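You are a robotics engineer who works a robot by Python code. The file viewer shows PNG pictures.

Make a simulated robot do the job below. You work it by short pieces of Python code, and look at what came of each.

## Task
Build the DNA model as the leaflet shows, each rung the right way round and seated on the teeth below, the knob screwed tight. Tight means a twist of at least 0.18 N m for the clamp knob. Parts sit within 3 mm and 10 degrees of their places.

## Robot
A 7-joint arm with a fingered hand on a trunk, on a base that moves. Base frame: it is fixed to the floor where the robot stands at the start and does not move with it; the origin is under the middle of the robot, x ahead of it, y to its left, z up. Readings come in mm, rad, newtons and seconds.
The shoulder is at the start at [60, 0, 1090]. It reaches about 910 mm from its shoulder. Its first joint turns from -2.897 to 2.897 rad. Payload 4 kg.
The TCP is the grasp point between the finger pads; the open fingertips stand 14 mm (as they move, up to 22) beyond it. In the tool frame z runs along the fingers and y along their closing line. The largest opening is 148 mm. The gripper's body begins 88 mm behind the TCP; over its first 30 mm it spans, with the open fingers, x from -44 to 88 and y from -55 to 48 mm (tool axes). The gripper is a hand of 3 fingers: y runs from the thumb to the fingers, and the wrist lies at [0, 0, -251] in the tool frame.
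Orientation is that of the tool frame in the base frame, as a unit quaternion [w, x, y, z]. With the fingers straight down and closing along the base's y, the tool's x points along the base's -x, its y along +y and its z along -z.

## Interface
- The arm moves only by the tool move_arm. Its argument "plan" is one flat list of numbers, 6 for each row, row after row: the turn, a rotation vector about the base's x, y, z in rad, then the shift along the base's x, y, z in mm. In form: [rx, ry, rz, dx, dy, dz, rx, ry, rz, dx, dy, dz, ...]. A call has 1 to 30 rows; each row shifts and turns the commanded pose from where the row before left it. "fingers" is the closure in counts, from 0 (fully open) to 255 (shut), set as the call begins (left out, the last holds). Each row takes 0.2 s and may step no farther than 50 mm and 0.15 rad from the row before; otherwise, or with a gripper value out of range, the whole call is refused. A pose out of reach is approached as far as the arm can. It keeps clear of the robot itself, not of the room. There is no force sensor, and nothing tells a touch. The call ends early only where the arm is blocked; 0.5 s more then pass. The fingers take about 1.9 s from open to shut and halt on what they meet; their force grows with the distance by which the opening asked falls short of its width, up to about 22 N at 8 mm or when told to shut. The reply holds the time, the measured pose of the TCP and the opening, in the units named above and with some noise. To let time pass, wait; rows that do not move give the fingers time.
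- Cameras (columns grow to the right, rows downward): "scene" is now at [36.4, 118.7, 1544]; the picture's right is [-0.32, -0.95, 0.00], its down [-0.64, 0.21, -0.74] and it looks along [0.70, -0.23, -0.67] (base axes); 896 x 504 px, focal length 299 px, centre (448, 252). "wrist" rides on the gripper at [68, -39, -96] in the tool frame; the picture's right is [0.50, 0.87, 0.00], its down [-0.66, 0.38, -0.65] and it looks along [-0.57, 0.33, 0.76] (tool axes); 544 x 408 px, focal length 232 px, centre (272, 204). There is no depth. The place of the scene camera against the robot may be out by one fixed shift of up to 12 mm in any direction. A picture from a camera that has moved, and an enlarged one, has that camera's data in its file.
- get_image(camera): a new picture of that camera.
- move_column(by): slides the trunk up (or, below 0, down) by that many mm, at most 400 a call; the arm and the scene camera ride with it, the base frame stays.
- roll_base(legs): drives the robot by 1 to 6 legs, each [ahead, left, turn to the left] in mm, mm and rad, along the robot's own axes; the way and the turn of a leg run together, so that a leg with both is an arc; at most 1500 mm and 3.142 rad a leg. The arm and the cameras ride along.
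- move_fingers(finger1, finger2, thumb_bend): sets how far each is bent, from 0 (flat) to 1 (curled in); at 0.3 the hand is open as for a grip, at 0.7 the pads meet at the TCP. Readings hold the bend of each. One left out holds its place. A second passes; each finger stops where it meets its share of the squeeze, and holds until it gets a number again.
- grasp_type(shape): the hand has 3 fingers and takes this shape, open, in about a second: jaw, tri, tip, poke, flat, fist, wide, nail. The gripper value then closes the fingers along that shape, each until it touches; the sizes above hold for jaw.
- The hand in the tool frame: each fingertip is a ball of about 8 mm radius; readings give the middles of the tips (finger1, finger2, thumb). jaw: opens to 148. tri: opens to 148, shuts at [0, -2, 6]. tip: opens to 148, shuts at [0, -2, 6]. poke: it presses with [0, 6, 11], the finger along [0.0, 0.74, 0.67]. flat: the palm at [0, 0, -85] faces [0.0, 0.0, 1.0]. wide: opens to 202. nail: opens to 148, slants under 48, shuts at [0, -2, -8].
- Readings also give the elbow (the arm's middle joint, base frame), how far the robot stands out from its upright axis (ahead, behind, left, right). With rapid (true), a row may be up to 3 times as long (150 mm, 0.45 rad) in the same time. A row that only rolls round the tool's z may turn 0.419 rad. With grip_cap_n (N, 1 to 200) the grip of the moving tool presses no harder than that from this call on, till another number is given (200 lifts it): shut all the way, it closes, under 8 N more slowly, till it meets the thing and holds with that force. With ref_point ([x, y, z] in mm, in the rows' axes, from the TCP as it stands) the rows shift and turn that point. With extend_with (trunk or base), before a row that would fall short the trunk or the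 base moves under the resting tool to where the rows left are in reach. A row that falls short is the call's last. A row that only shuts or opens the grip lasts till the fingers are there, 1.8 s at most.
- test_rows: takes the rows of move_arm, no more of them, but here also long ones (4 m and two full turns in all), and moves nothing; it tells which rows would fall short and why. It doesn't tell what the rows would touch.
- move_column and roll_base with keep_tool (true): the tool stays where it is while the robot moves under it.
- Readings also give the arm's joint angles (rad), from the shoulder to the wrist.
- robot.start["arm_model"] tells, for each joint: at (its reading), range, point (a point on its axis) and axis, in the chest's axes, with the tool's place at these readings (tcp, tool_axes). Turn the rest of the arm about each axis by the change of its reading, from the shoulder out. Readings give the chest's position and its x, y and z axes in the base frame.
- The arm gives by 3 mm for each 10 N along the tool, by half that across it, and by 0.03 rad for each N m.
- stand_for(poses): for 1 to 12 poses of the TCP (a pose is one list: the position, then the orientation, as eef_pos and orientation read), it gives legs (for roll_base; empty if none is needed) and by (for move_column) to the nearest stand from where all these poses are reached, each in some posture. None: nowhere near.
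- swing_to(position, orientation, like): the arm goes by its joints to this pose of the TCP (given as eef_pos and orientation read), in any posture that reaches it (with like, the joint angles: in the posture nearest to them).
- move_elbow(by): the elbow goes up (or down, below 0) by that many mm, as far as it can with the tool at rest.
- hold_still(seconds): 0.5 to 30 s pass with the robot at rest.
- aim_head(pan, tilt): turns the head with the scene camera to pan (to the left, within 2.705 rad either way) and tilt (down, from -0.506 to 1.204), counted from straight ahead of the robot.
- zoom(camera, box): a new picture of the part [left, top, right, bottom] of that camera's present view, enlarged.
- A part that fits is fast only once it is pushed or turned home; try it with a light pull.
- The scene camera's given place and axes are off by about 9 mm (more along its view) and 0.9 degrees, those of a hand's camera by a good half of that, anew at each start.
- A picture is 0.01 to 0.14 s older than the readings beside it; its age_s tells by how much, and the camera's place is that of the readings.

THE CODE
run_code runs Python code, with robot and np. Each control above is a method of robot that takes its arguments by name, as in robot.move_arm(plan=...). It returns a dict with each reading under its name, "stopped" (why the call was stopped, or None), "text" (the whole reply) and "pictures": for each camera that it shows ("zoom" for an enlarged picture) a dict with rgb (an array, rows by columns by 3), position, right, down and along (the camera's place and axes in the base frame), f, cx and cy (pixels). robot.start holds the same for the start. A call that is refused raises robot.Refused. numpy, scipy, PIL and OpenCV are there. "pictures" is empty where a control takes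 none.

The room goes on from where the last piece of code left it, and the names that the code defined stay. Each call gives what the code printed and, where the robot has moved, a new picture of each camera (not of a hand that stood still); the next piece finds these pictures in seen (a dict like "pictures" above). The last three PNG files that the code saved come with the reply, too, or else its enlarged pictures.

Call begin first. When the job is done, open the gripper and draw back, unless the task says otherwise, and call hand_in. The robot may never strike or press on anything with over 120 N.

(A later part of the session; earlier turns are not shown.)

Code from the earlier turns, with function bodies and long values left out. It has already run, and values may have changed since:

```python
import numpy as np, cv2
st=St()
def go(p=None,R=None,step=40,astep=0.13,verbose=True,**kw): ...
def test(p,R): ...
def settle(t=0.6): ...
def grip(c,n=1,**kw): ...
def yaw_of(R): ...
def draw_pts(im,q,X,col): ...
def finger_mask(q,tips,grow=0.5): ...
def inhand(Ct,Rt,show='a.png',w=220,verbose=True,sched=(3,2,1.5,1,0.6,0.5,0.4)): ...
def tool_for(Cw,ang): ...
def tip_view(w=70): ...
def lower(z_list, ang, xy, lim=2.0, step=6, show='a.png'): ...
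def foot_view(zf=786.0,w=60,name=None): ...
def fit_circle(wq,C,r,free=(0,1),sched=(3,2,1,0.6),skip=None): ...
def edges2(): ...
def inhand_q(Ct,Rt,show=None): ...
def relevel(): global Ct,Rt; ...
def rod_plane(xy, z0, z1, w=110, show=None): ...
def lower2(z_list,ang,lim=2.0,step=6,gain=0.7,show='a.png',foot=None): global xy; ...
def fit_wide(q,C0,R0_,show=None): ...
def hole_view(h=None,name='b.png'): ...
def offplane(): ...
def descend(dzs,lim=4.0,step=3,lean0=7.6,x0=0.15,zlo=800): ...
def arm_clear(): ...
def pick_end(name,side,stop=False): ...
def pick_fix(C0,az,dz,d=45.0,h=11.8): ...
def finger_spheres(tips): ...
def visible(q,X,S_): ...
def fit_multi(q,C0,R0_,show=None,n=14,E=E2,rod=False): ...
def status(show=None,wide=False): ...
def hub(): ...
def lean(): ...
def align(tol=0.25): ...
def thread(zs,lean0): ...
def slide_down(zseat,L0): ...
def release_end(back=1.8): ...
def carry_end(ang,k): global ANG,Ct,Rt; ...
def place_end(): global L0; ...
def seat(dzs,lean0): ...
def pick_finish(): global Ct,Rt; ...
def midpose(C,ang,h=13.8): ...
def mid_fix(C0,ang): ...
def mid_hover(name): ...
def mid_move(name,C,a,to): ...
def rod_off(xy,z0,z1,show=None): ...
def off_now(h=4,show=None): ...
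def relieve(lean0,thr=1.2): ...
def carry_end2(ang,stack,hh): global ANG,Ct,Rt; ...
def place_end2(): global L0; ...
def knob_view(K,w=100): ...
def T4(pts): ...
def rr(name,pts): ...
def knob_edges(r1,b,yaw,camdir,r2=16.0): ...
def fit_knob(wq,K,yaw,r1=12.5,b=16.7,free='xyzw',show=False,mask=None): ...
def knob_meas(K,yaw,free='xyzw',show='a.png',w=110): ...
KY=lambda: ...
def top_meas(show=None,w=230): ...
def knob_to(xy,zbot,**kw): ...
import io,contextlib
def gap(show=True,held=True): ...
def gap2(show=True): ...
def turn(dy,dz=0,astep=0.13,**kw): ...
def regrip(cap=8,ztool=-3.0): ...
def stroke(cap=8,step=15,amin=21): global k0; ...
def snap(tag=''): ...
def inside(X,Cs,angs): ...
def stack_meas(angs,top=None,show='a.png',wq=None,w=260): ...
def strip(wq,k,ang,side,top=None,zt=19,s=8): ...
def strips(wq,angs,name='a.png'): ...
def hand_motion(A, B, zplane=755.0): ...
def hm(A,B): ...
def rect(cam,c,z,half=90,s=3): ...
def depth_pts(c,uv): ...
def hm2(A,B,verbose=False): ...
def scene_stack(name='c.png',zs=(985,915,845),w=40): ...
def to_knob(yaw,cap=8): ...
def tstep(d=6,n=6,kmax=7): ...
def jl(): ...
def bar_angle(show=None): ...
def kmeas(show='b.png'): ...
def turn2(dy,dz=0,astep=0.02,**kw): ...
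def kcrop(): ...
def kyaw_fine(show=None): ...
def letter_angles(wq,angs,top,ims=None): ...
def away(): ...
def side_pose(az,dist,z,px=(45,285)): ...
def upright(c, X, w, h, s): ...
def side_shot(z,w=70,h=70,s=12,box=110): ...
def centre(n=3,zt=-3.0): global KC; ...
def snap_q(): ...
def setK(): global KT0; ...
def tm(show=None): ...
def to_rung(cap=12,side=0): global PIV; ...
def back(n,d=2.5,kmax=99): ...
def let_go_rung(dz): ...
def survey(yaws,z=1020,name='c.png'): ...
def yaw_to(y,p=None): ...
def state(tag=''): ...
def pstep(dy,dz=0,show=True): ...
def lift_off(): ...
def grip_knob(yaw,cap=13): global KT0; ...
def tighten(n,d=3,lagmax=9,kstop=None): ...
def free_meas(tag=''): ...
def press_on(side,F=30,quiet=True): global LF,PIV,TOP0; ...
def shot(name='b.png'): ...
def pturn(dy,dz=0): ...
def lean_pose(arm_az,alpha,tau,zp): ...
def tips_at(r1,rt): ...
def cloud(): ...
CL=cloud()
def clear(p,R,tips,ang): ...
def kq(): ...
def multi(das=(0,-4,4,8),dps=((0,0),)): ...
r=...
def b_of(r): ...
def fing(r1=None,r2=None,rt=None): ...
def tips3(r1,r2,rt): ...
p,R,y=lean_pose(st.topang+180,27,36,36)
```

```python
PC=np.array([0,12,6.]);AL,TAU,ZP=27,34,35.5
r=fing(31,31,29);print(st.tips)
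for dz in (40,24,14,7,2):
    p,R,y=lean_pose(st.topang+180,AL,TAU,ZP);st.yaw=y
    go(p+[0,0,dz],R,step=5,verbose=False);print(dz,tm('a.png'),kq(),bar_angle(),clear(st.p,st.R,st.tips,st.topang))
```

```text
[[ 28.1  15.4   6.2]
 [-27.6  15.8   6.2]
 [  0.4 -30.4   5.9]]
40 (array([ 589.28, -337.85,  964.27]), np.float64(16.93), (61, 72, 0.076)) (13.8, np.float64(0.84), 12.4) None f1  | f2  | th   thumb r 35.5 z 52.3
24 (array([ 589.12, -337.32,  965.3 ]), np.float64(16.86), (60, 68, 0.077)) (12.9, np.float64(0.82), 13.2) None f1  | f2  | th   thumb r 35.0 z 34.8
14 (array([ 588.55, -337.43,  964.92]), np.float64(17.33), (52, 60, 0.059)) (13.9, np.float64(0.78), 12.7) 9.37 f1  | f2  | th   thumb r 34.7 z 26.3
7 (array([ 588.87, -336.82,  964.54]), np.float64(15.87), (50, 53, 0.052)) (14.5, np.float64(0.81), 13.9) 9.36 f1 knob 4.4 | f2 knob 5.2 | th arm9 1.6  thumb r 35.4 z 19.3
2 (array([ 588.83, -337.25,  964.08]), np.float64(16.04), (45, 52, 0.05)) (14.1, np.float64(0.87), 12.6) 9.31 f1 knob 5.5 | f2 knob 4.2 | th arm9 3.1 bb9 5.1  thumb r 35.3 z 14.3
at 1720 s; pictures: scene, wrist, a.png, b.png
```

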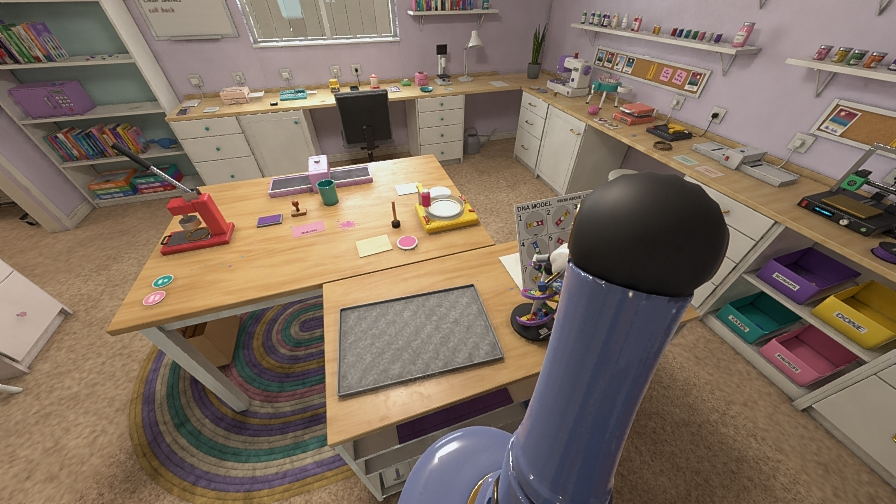

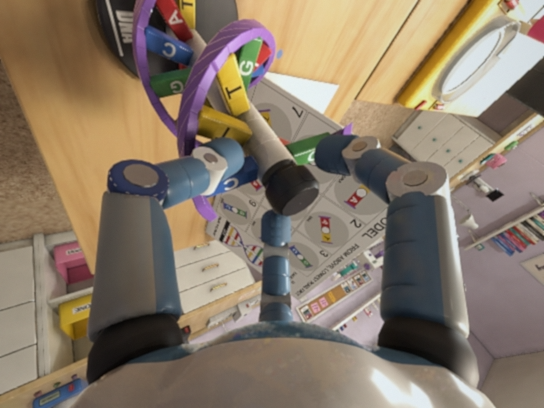

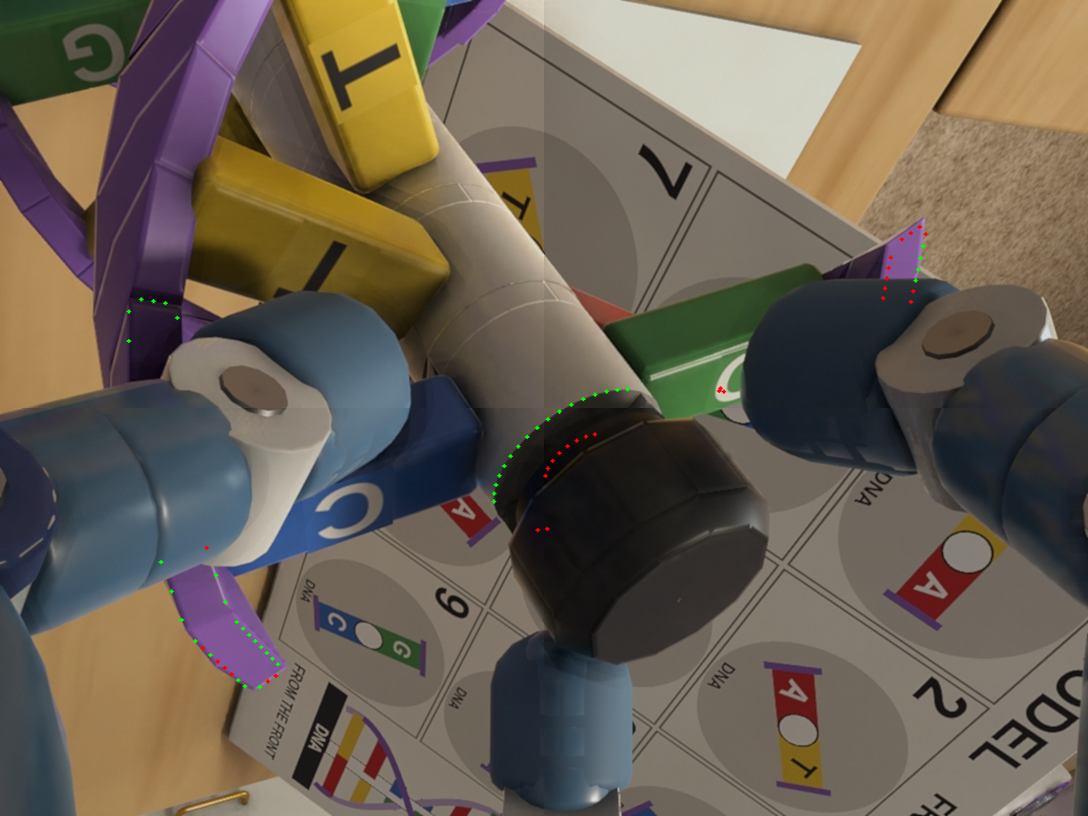

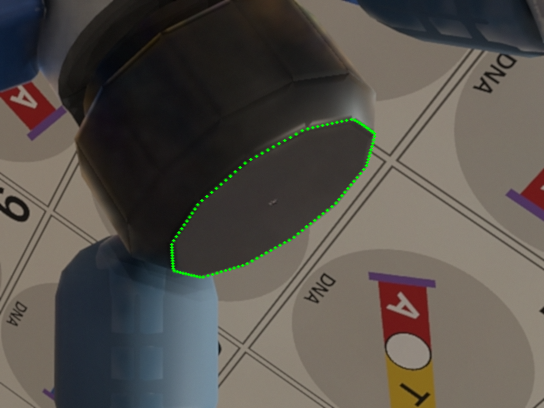

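```python
def rep(tag):
    setK()
    with contextlib.redirect_stdout(io.StringIO()): C,a,ql=top_meas('a.png')
    if ql[0]>36: st.top=C;st.topang=a
    k=kq();st.KNOBYAW=k[0]
    print(tag,'tips',st.tips.round(1).tolist(),'| top',C.round(1),'rung %.1f'%a,ql[:2],'knob',k[0],k[2],'bar',bar_angle(),'axis in tool',(st.R.T@(st.top+[0,0,ZP]-st.p)).round(1))
p,R,y=lean_pose(16.3+180,25.5,TAU,ZP);st.yaw=y
go(p,R,step=3,verbose=False);rep('down')
for rr in (27,25,23):
    r=fing(rr,rr);rep(rr)
```

```text
down tips [[28.1, 15.4, 6.2], [-27.6, 15.8, 6.2], [0.4, -30.4, 5.9]] | top [ 589.  -337.5  965.1] rung 16.4 (44, 49) knob 14.2 13.1 bar 9.73 axis in tool [-0.2 12.7  5.3]
27 tips [[25.4, 13.7, 5.6], [-24.6, 14.4, 5.7], [0.4, -30.4, 5.9]] | top [ 589.  -337.6  964.9] rung 17.7 (50, 53) knob 14.0 13.6 bar 9.72 axis in tool [-0.3 12.6  5.4]
25 tips [[23.3, 13.8, 5.8], [-23.0, 13.0, 6.0], [0.4, -30.4, 5.9]] | top [ 588.9 -337.6  964.9] rung 17.7 (52, 54) knob 15.6 13.8 bar 9.73 axis in tool [-0.3 12.6  5.4]
23 tips [[22.1, 11.1, 5.7], [-21.8, 11.9, 5.7], [0.4, -30.4, 5.9]] | top [ 588.5 -337.6  964.6] rung 18.1 (47, 49) knob 14.1 12.2 bar 9.72 axis in tool [-0.4 12.   5.4]
at 1726 s; pictures: scene, wrist, a.png, b.png
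```

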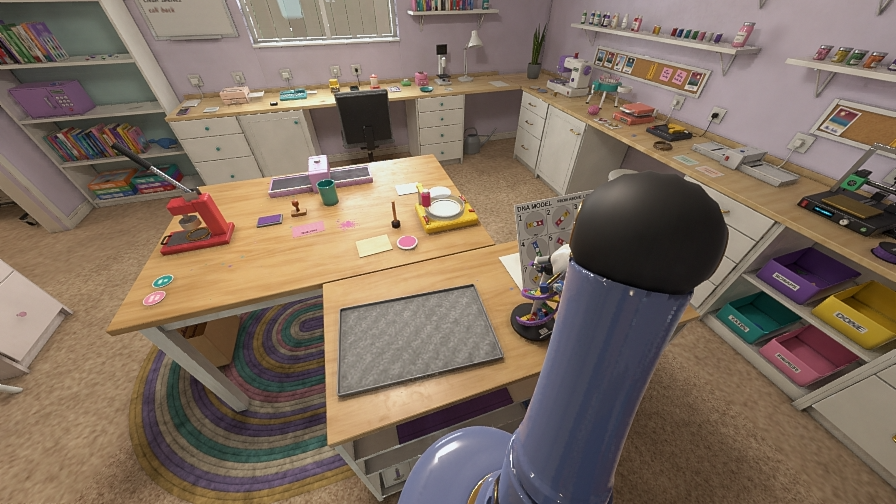

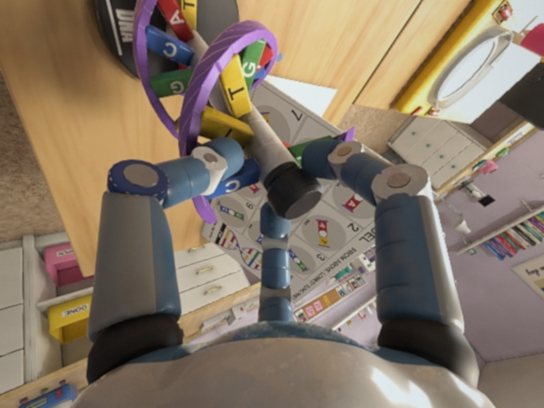

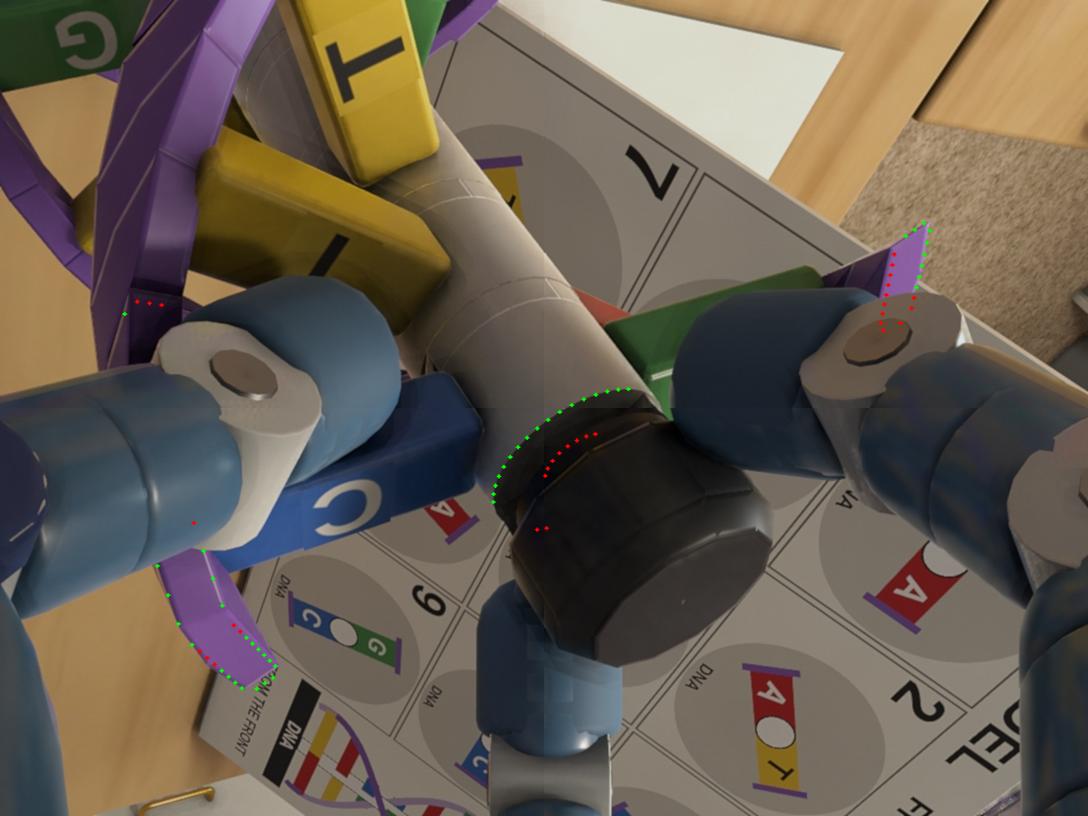

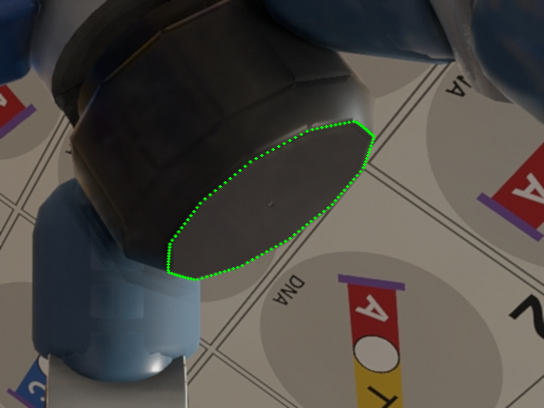

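```python
for rr in (20.5,18.5):
    r=fing(rr,rr);rep(rr)
print(clear(st.p,st.R,st.tips,st.topang))
```

```text
20.5 tips [[21.2, 11.0, 6.8], [-21.1, 11.1, 7.3], [0.4, -30.4, 5.9]] | top [ 588.6 -337.7  963.6] rung 18.3 (50, 52) knob 15.4 14.2 bar 9.71 axis in tool [-0.5 11.6  6.3]
18.5 tips [[21.2, 11.0, 6.8], [-20.7, 11.8, 7.0], [0.4, -30.4, 5.9]] | top [ 588.6 -338.   963.9] rung 16.3 (49, 50) knob 15.5 13.0 bar 9.68 axis in tool [-0.7 11.8  6. ]
f1 hub 4.8 knob -1.2 | f2 hub 3.6 knob -3.2 | th arm9 2.5 bb9 3.0  thumb r 35.1 z 12.0
at 1729 s; pictures: scene, wrist, a.png, b.png
```

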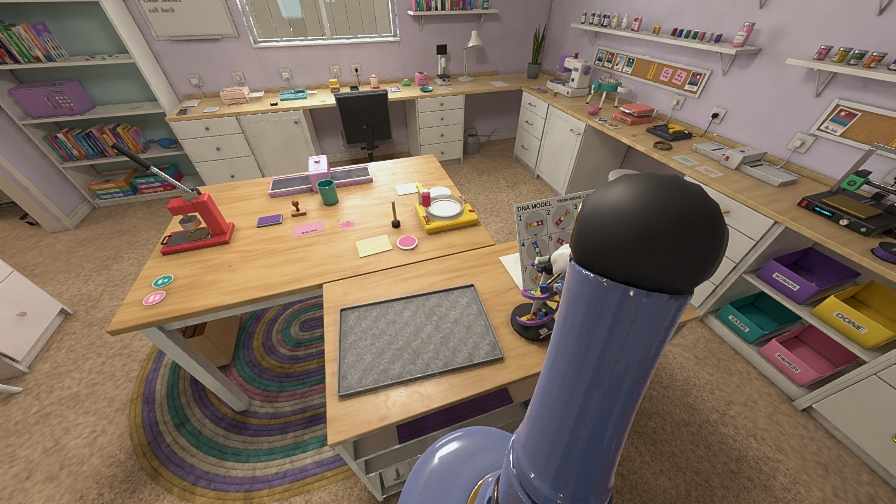

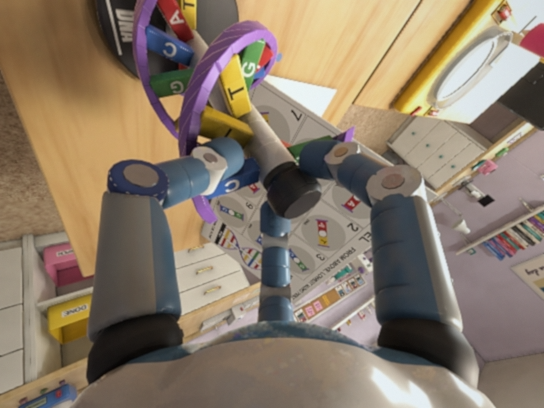

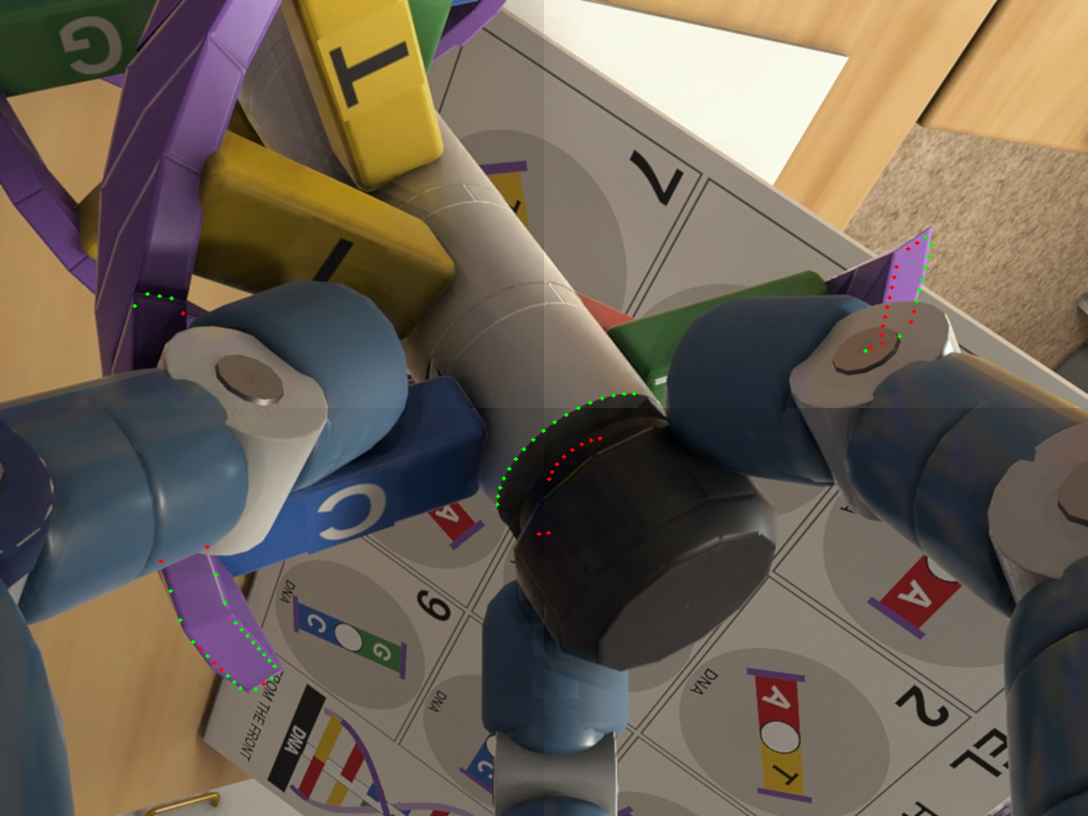

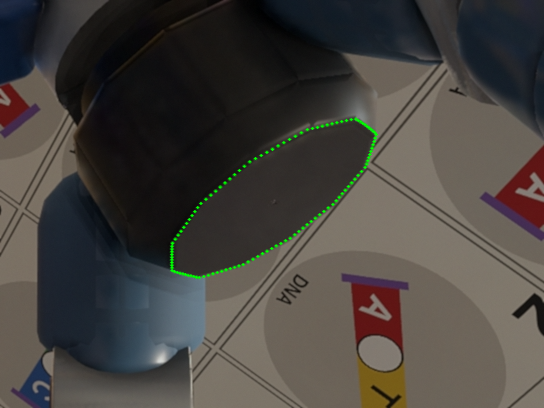

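```python
for rt in (26,23.5,21):
    r=fing(rt=rt);rep(rt);print('   ',clear(st.p,st.R,st.tips,st.topang))
```

```text
26 tips [[21.2, 11.0, 6.8], [-20.8, 11.6, 7.3], [0.1, -26.0, 5.5]] | top [ 588.6 -338.   963.7] rung 17.1 (49, 51) knob 15.3 13.3 bar 9.64 axis in tool [-0.8 11.8  6.2]
    f1 hub 5.0 knob -1.2 | f2 hub 3.5 knob -3.2 | th arm9 1.2  thumb r 31.7 z 15.0
23.5 tips [[19.3, 10.8, 6.6], [-20.8, 12.0, 7.6], [-0.2, -23.4, 5.0]] | top [ 588.9 -338.2  964.3] rung 16.7 (49, 50) knob 14.3 14.9 bar 9.69 axis in tool [-1.  12.3  6. ]
    f1 hub 3.4 knob -2.9 | f2 hub 3.0 knob -3.3 | th arm9 0.1  thumb r 30.2 z 16.3
21 tips [[19.3, 10.8, 6.6], [-21.9, 11.9, 7.0], [0.3, -18.6, 5.9]] | top [ 588.9 -338.6  964.6] rung 17.2 (46, 49) knob 15.6 13.8 bar 9.75 axis in tool [-1.3 12.5  5.7]
    f1 hub 3.5 knob -2.5 | f2 hub 3.6 knob -2.6 | th arm9 -0.8 hub 5.2  thumb r 25.7 z 18.0
at 1733 s; pictures: scene, wrist, a.png, b.png
```

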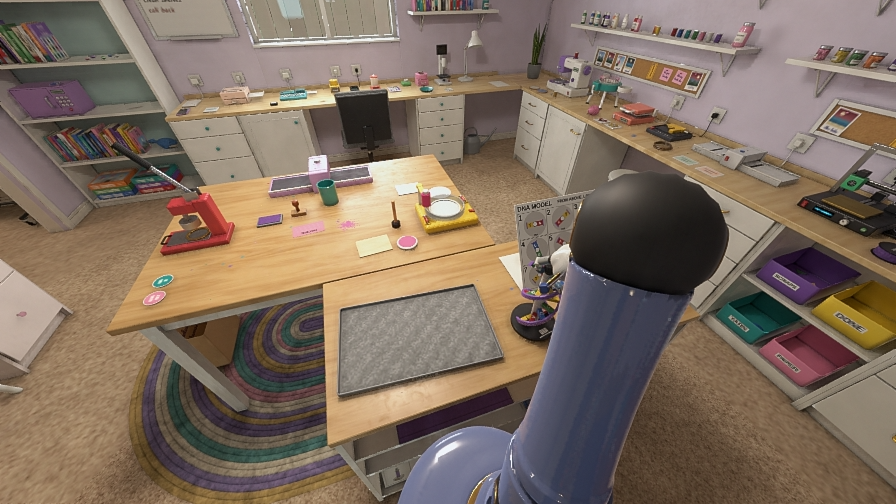

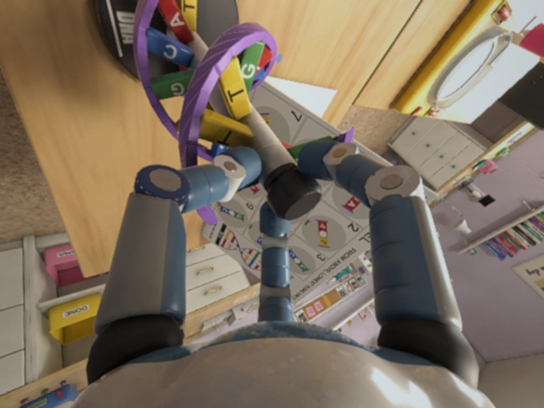

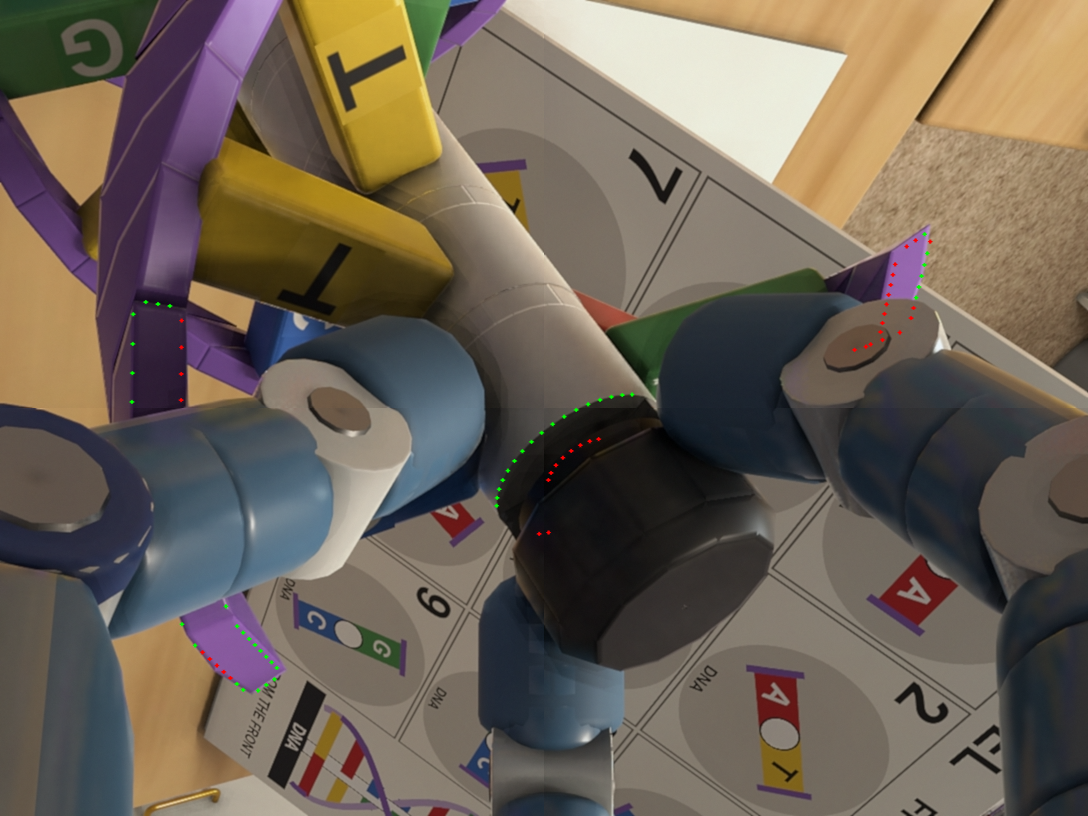

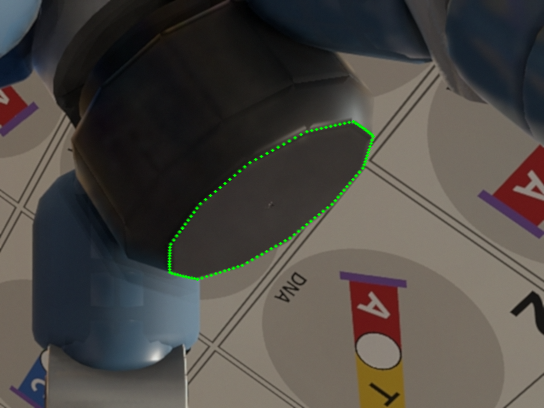

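```python
T00=np.array([588.8,-337.7,964.3])
r=fing(rt=26.5);rep('thumb')
def recentre(maxd=2.5):
    d=(T00-st.top);d[2]=0;ex=st.R[:,0];s=float(np.clip(d@ex,-maxd,maxd))
    st.top=st.top+ex*s
    go(st.p+ex*s,verbose=False);st.tips=np.array(st.last['fingertips'],float);return s
for r1 in (22.5,24.5):
    r=fing(r1=r1,r2=10);rep(r1)
    s=recentre();rep('  moved %.1f'%s);print('   ',clear(st.p,st.R,st.tips,st.topang))
```

```text
thumb tips [[21.1, 11.3, 7.5], [-21.2, 11.8, 7.2], [0.0, -28.4, 5.7]] | top [ 588.8 -337.8  964.1] rung 18.3 (52, 52) knob 14.3 10.7 bar 9.64 axis in tool [-0.6 12.   6. ]
22.5 tips [[21.4, 10.8, 6.4], [-22.2, 9.9, 11.8], [-0.2, -26.1, 5.7]] | top [ 589.3 -338.3  963.7] rung 17.6 (51, 53) knob 16.0 13.2 bar 9.78 axis in tool [-1.  12.4  6.6]
  moved 0.5 tips [[22.4, 11.4, 6.9], [-21.0, 8.7, 12.0], [0.0, -27.5, 6.1]] | top [ 588.5 -338.   964.3] rung 17.7 (47, 49) knob 14.3 14.4 bar 9.72 axis in tool [-1.3 11.9  5.7]
    f1 knob 0.6 | f2 hub -0.4 knob -2.8 | th arm9 2.2 bb9 5.5  thumb r 32.5 z 13.1
24.5 tips [[22.3, 12.7, 5.4], [-19.9, 10.1, 10.9], [0.4, -26.4, 6.3]] | top [ 589.  -337.4  965.3] rung 17.6 (46, 49) knob 15.2 14.6 bar 9.68 axis in tool [-0.6 12.8  5.1]
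  moved -0.4 tips [[22.3, 12.7, 5.4], [-19.9, 10.1, 10.9], [0.4, -26.4, 6.3]] | top [ 588.7 -337.4  965.5] rung 17.7 (47, 51) knob 15.4 14.4 bar 9.68 axis in tool [-0.4 12.7  4.7]
    f1 hub 5.7 knob -0.5 | f2 hub -0.3 knob -3.1 | th arm9 1.3 bb9 5.0  thumb r 31.5 z 12.3
at 1739 s; pictures: scene, wrist, a.png, b.png
```

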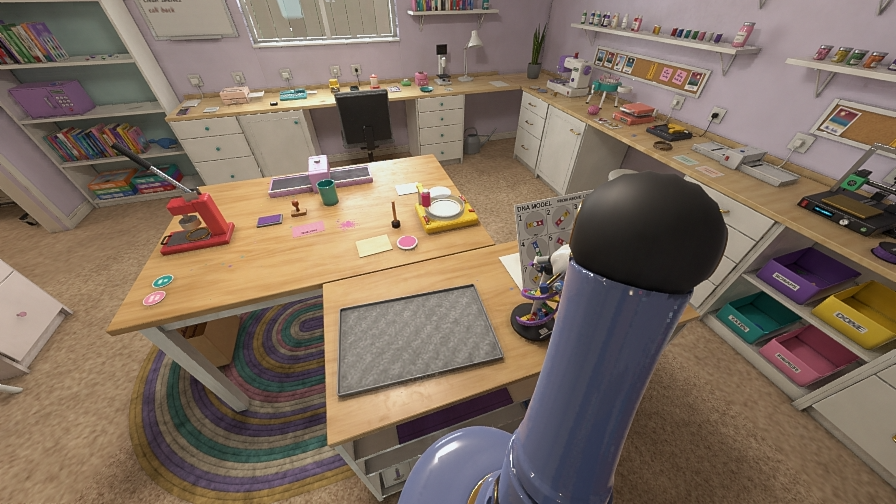

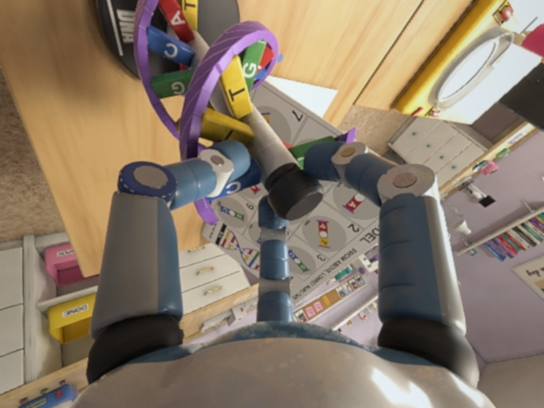

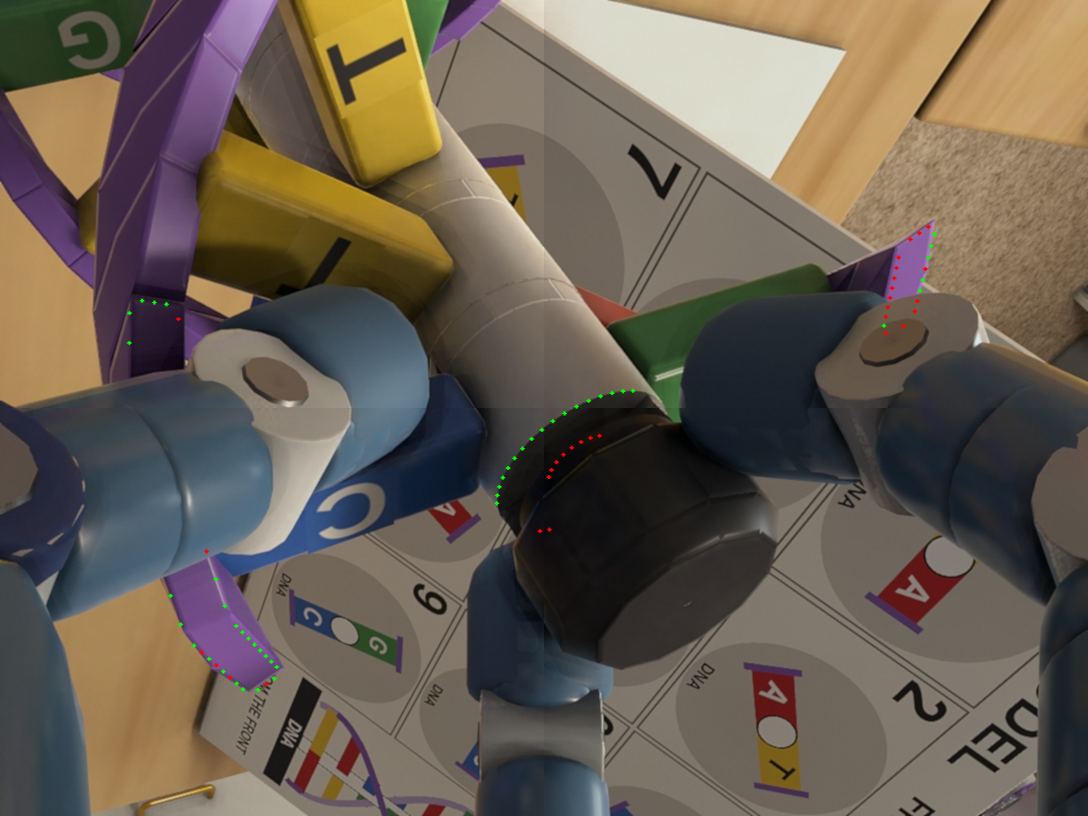

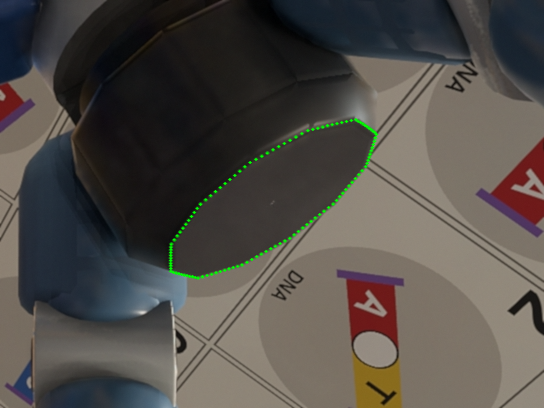

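```python
r=fing(27,27);rep('open')
r=fing(20,20);rep('pinch')
SH=0.
def rollstep(d=1.3):
    global SH
    SH+=d
    r=fing(r1=20+SH/0.866,r2=18.5-SH/0.866)
    go(st.p-st.R[:,0]*d,verbose=False);r=settle(0.5);st.tips=np.array(r['fingertips'],float)
    rep('sh %.1f'%SH);print('   ',clear(st.p,st.R,st.tips,st.topang))
for i in range(3): rollstep()
```

```text
open tips [[24.1, 14.0, 5.6], [-23.0, 11.6, 11.9], [0.4, -26.4, 6.3]] | top [ 588.9 -337.7  964.6] rung 18.4 (51, 52) knob 14.2 14.4 bar 9.72 axis in tool [-0.6 12.4  5.6]
pinch tips [[20.9, 10.3, 7.0], [-23.1, 12.9, 6.2], [0.4, -26.4, 6.3]] | top [ 588.  -338.9  964.4] rung 17.0 (49, 51) knob 16.2 13.5 bar 9.63 axis in tool [-2.  11.8  5.4]
sh 1.3 tips [[22.8, 5.4, 6.6], [-19.6, 11.4, 8.1], [0.7, -27.1, 5.9]] | top [ 588.8 -337.6  964.7] rung 17.2 (48, 53) knob 15.9 13.7 bar 9.79 axis in tool [ 0.7 12.4  5.6]
    f1 hub 3.3 knob -0.5 | f2 hub 2.5 knob -2.9 | th arm9 0.7 bb9 4.6  thumb r 32.5 z 13.1
sh 2.6 tips [[22.1, 1.3, 4.1], [-19.2, 10.5, 7.1], [0.9, -26.4, 5.9]] | top [ 588.9 -338.2  964.5] rung 18.6 (57, 59) knob 15.7 13.9 bar 9.81 axis in tool [ 1.4 12.5  5.8]
    f1 hub 3.6 knob -0.1 | f2 hub 3.1 knob -2.5 | th arm9 0.8 bb9 5.5  thumb r 32.2 z 13.7
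sh 3.9 tips [[24.2, 2.6, 5.2], [-17.5, 11.7, 8.4], [-0.6, -24.9, 8.3]] | top [ 588.5 -336.7  964.1] rung 19.7 (41, 45) knob 17.5 16.5 bar 9.88 axis in tool [ 4.2 11.7  5.7]
    f1 hub 2.3 knob -1.7 | f2 hub 3.9 knob -1.4 | th arm9 -3.8 bb9 3.8  thumb r 29.3 z 12.9
at 1751 s; pictures: scene, wrist, a.png, b.png
```

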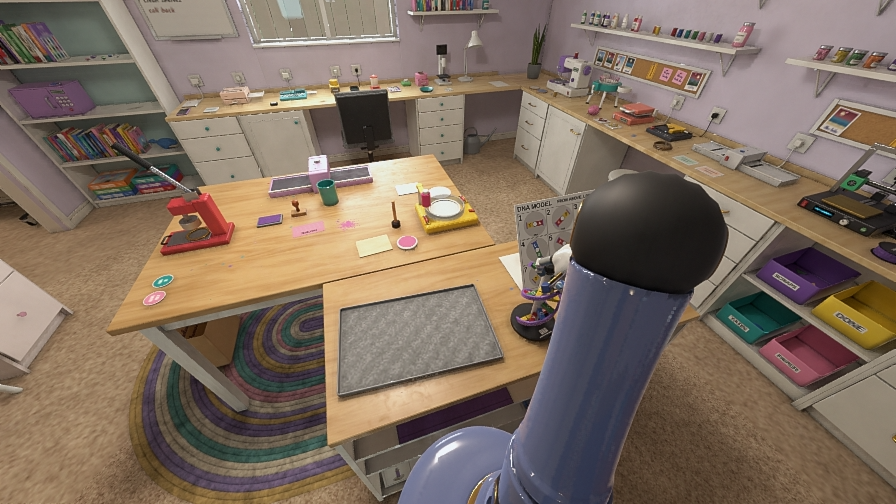

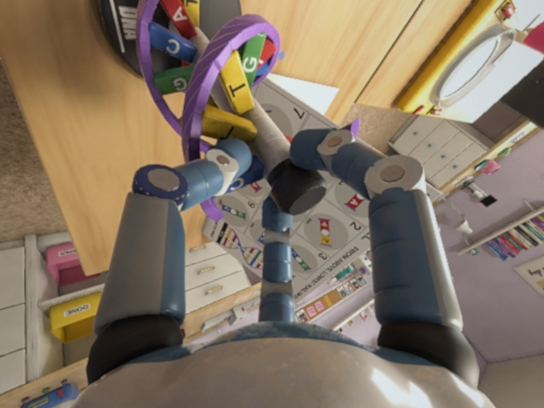

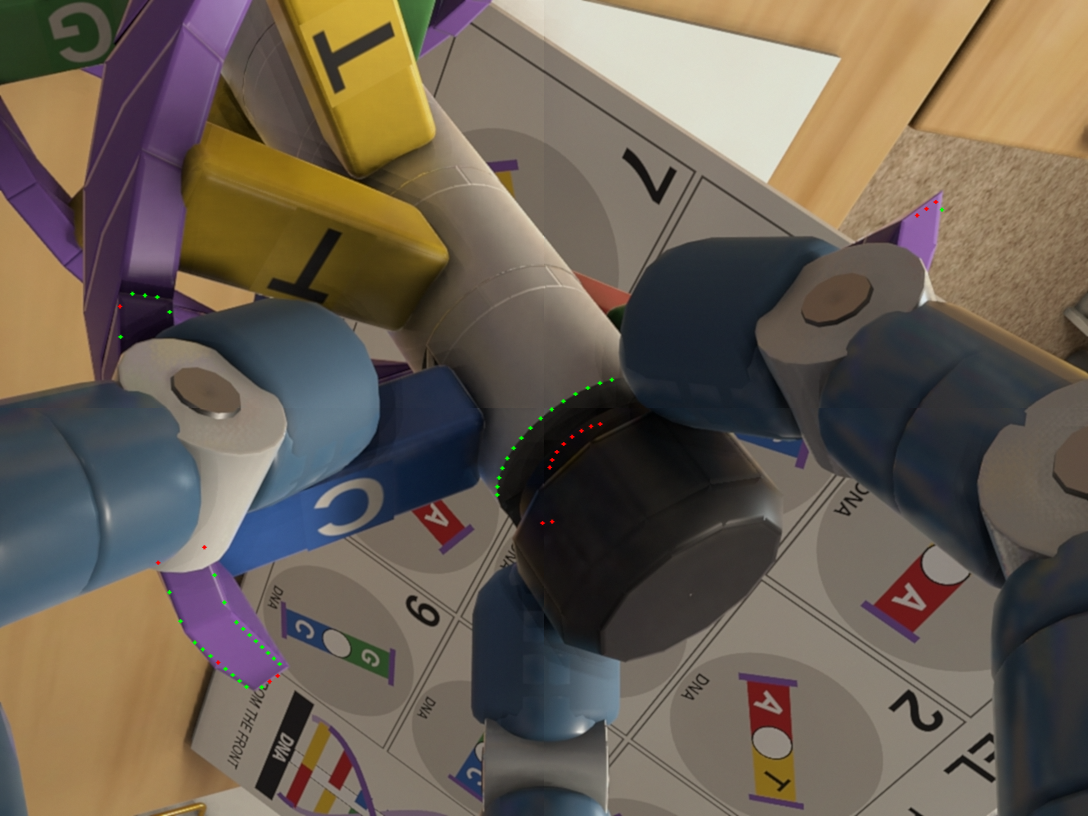

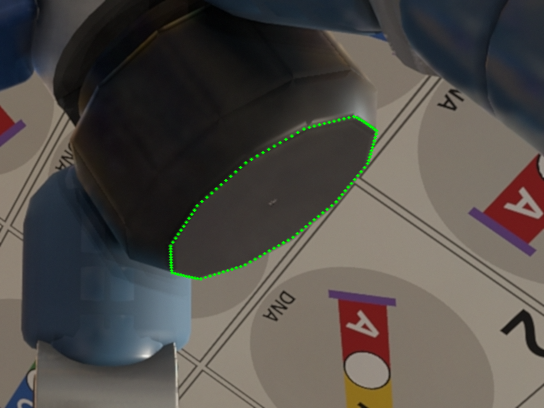

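```python
r=fing(36,26);rep('open')
go(st.p+st.R[:,0]*3.5,verbose=False);r=fing(32,32,29);rep('back');print('   ',clear(st.p,st.R,st.tips,st.topang))
go(st.p+[0,0,30],step=5,verbose=False);print(multi(das=(0,-2,2)),kq(),bar_angle())
for e,yc,tau,zp,al,r1,r2,rt in ((11,7.5,34,34.5,46,41,17,29),(11,7.5,34,34.5,45,41,17,30),(11,7.5,36,34.5,46,41,17,29),(11,7.5,36,34.5,45,41,17,31),(11,7.5,32,34,44,41,17,32)):
    PC=np.array([e,yc,6.]);p,R,y=lean_pose(st.topang+180,al,tau,zp)
    print(e,yc,tau,zp,al,rt,round(y,1),clear(p,R,tips3(r1,r2,rt),st.topang))
    print('      end',clear(p,R,tips3(35.5,12.5,19),st.topang+12))
print(test(p,R))
```

```text
open tips [[33.3, 17.0, 6.3], [-22.3, 13.9, 7.2], [-0.1, -25.6, 3.1]] | top [ 589.7 -338.4  964.4] rung 20.3 (46, 49) knob 17.0 16.2 bar 9.74 axis in tool [ 2.7 13.1  6.3]
back tips [[28.5, 17.1, 6.3], [-30.1, 16.9, 7.0], [-0.1, -30.5, 5.8]] | top [ 589.3 -337.5  964.8] rung 20.3 (45, 48) knob 17.6 17.4 bar 9.71 axis in tool [-0.  12.8  5.7]
    f1 knob 5.6 | f2  | th arm9 3.8 bb9 3.1 bb8 5.3  thumb r 35.9 z 11.2
(array([ 589.8 , -337.2 ,  964.76]), np.float64(20.99), (60, 68, 0.076)) (16.2, np.float64(0.82), 16.3) None
11 7.5 34 34.5 46 29 -115.0 f1 knob 3.6 | f2 knob 2.5 | th arm9 0.4  thumb r 32.2 z 14.1
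      end f1 knob -1.7 | f2 hub 4.3 knob -1.3 | th arm9 -0.3 hub 4.1  thumb r 24.6 z 19.7
11 7.5 34 34.5 45 30 -114.0 f1 knob 3.6 | f2 knob 2.6 | th arm9 0.5  thumb r 33.0 z 13.5
      end f1 knob -1.7 | f2 hub 4.3 knob -1.3 | th arm9 -0.7 hub 4.1  thumb r 24.6 z 19.7
11 7.5 36 34.5 46 29 -115.0 f1 knob 3.5 | f2 knob 2.5 | th arm9 -0.1  thumb r 31.5 z 13.0
      end f1 knob -1.8 | f2 hub 4.3 knob -1.3 | th arm9 -1.0 hub 3.6  thumb r 24.1 z 18.9
11 7.5 36 34.5 45 31 -114.0 f1 knob 3.5 | f2 knob 2.6 | th arm9 0.5 bb9 4.9  thumb r 33.0 z 11.9
      end f1 knob -1.8 | f2 hub 4.3 knob -1.3 | th arm9 -1.4 hub 3.6  thumb r 24.1 z 18.9
11 7.5 32 34 44 32 -113.0 f1 knob 3.7 | f2 knob 2.6 | th arm9 1.7 bb9 4.9  thumb r 35.3 z 13.1
      end f1 knob -1.6 | f2 hub 4.0 knob -1.3 | th arm9 -0.5 hub 4.5  thumb r 25.0 z 20.0
every row is in reach
fingertips at the last pose, as now bent (base frame): [[611.0, -324.0, 1003.0], [588.0, -379.0, 1003.0], [563.0, -336.0, 978.0]]
at 1758 s; pictures: scene, wrist, a.png, b.png
```

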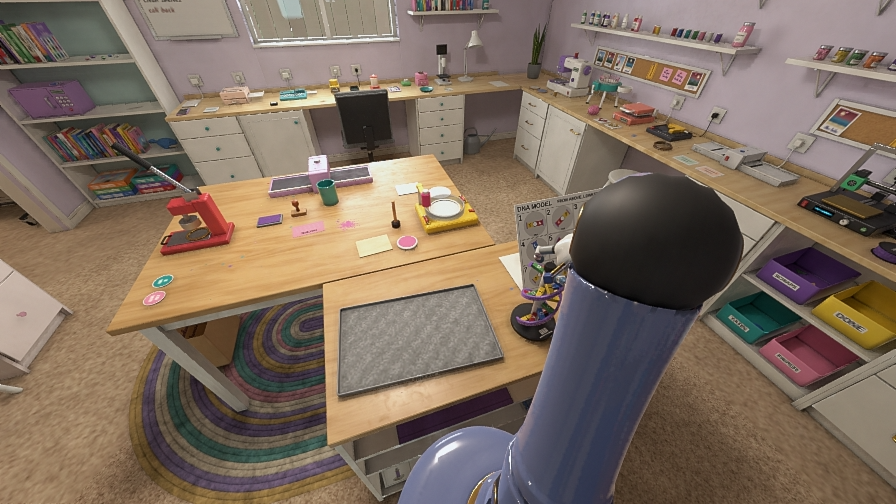

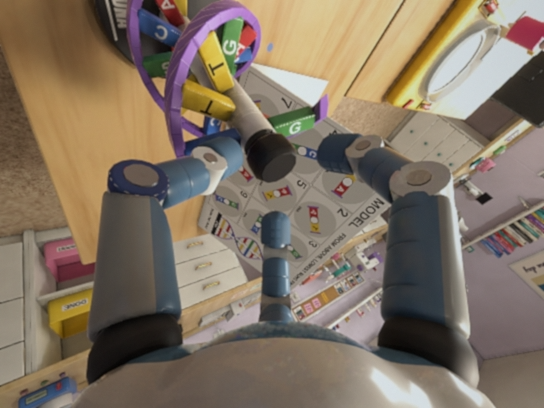

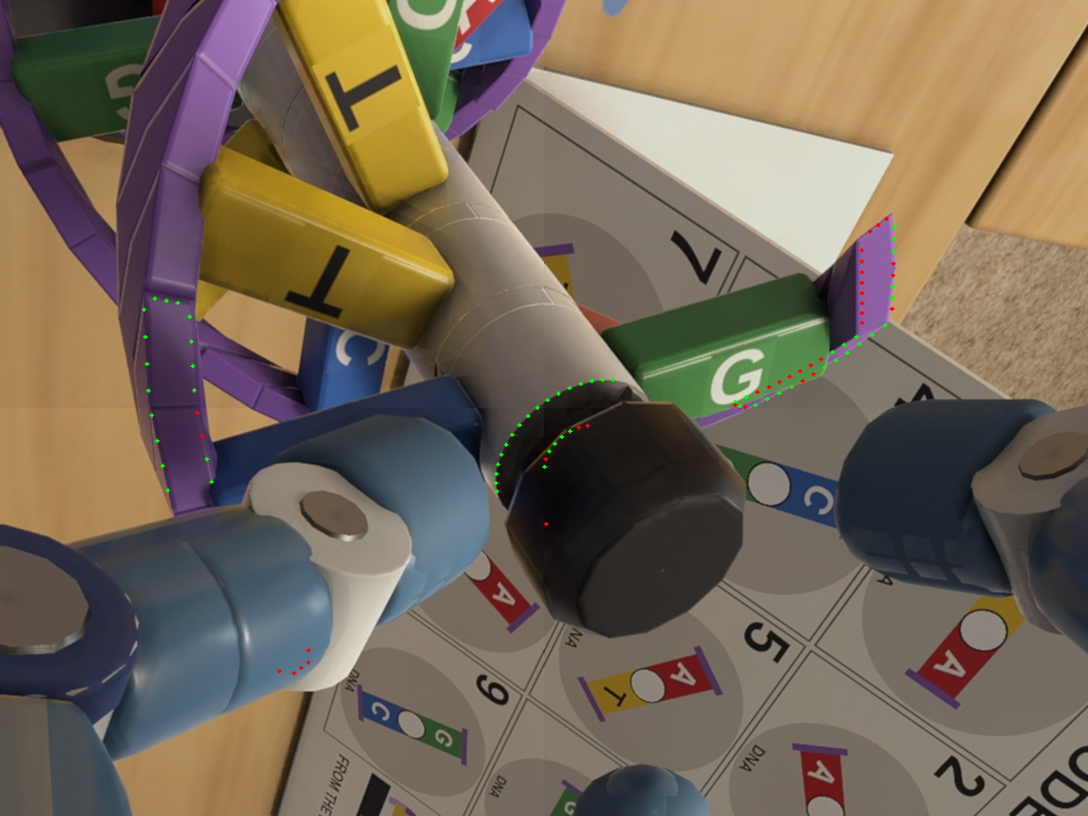

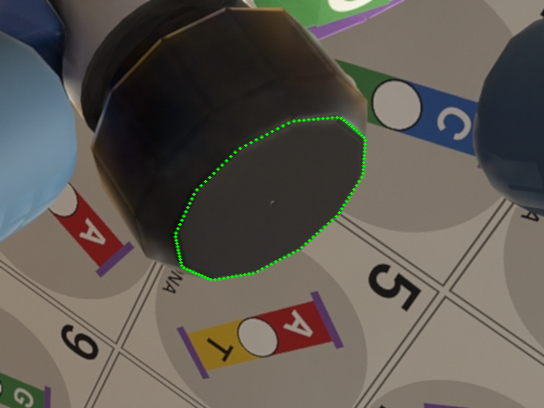

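```python
PC=np.array([11,7.5,6.]);AL,TAU,ZP=44.5,36,34
r=fing(41,18,33);print(st.tips)
for dz in (36,24,14,7,2,0):
    p,R,y=lean_pose(st.topang+180,AL,TAU,ZP)
    if dz<14: p,R,y=lean_pose(st.yaw+270+AL,AL,TAU,ZP)
    st.yaw=y
    go(p+[0,0,dz],R,step=5,verbose=False);st.tips=np.array(st.last['fingertips'],float);rep(dz);print('    ',clear(st.p,st.R,st.tips,st.topang))
```

```text
[[ 36.3  20.6   6.3]
 [-16.9  10.    6.2]
 [  0.3 -34.    6.4]]
36 tips [[36.3, 20.6, 6.3], [-15.3, 10.0, 6.3], [0.3, -34.0, 6.4]] | top [ 588.9 -338.2  963.9] rung 21.2 (55, 62) knob 15.5 15.6 bar None axis in tool [  9.7 -14.5  35.6]
     f1  | f2  | th   thumb r 34.2 z 46.2
24 tips [[36.3, 20.6, 6.3], [-15.3, 10.0, 6.3], [0.3, -34.0, 6.4]] | top [ 589.3 -338.1  963.9] rung 20.4 (55, 62) knob 17.5 16.1 bar None axis in tool [11.2 -6.4 25.6]
     f1  | f2  | th   thumb r 35.4 z 33.3
14 tips [[36.3, 20.6, 6.3], [-15.3, 10.0, 6.3], [0.3, -34.0, 6.4]] | top [ 589.2 -337.7  964.6] rung 21.2 (56, 60) knob 15.9 15.4 bar 9.56 axis in tool [11.4 -0.4 16.6]
     f1  | f2 knob 4.5 | th arm9 3.6  thumb r 35.0 z 22.5
7 tips [[36.3, 20.6, 6.3], [-15.3, 10.0, 6.3], [0.3, -34.0, 6.4]] | top [ 589.1 -337.7  964.3] rung 21.0 (55, 60) knob 14.2 15.9 bar 9.58 axis in tool [10.9  3.1 11.9]
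     f1 knob 5.4 | f2 knob 3.1 | th arm9 2.3  thumb r 34.9 z 16.6
2 tips [[36.3, 20.6, 6.3], [-15.3, 10.0, 6.3], [0.3, -34.0, 6.4]] | top [ 588.5 -337.5  964.2] rung 21.4 (54, 63) knob 21.4 16.0 bar 9.58 axis in tool [11.   5.7  7.3]
     f1 knob 4.6 | f2 knob 3.2 | th arm9 2.2 bb9 4.6  thumb r 34.4 z 11.4
0 tips [[36.3, 20.6, 6.3], [-15.3, 10.0, 6.3], [0.3, -34.0, 6.4]] | top [ 588.9 -337.5  964.1] rung 21.3 (53, 61) knob 20.3 15.6 bar 9.58 axis in tool [11.2  7.8  6.3]
     f1 knob 4.0 | f2 knob 3.4 | th arm9 2.7 bb9 2.6 bb8 3.8  thumb r 35.4 z 9.3
at 1766 s; pictures: scene, wrist, a.png, b.png
```

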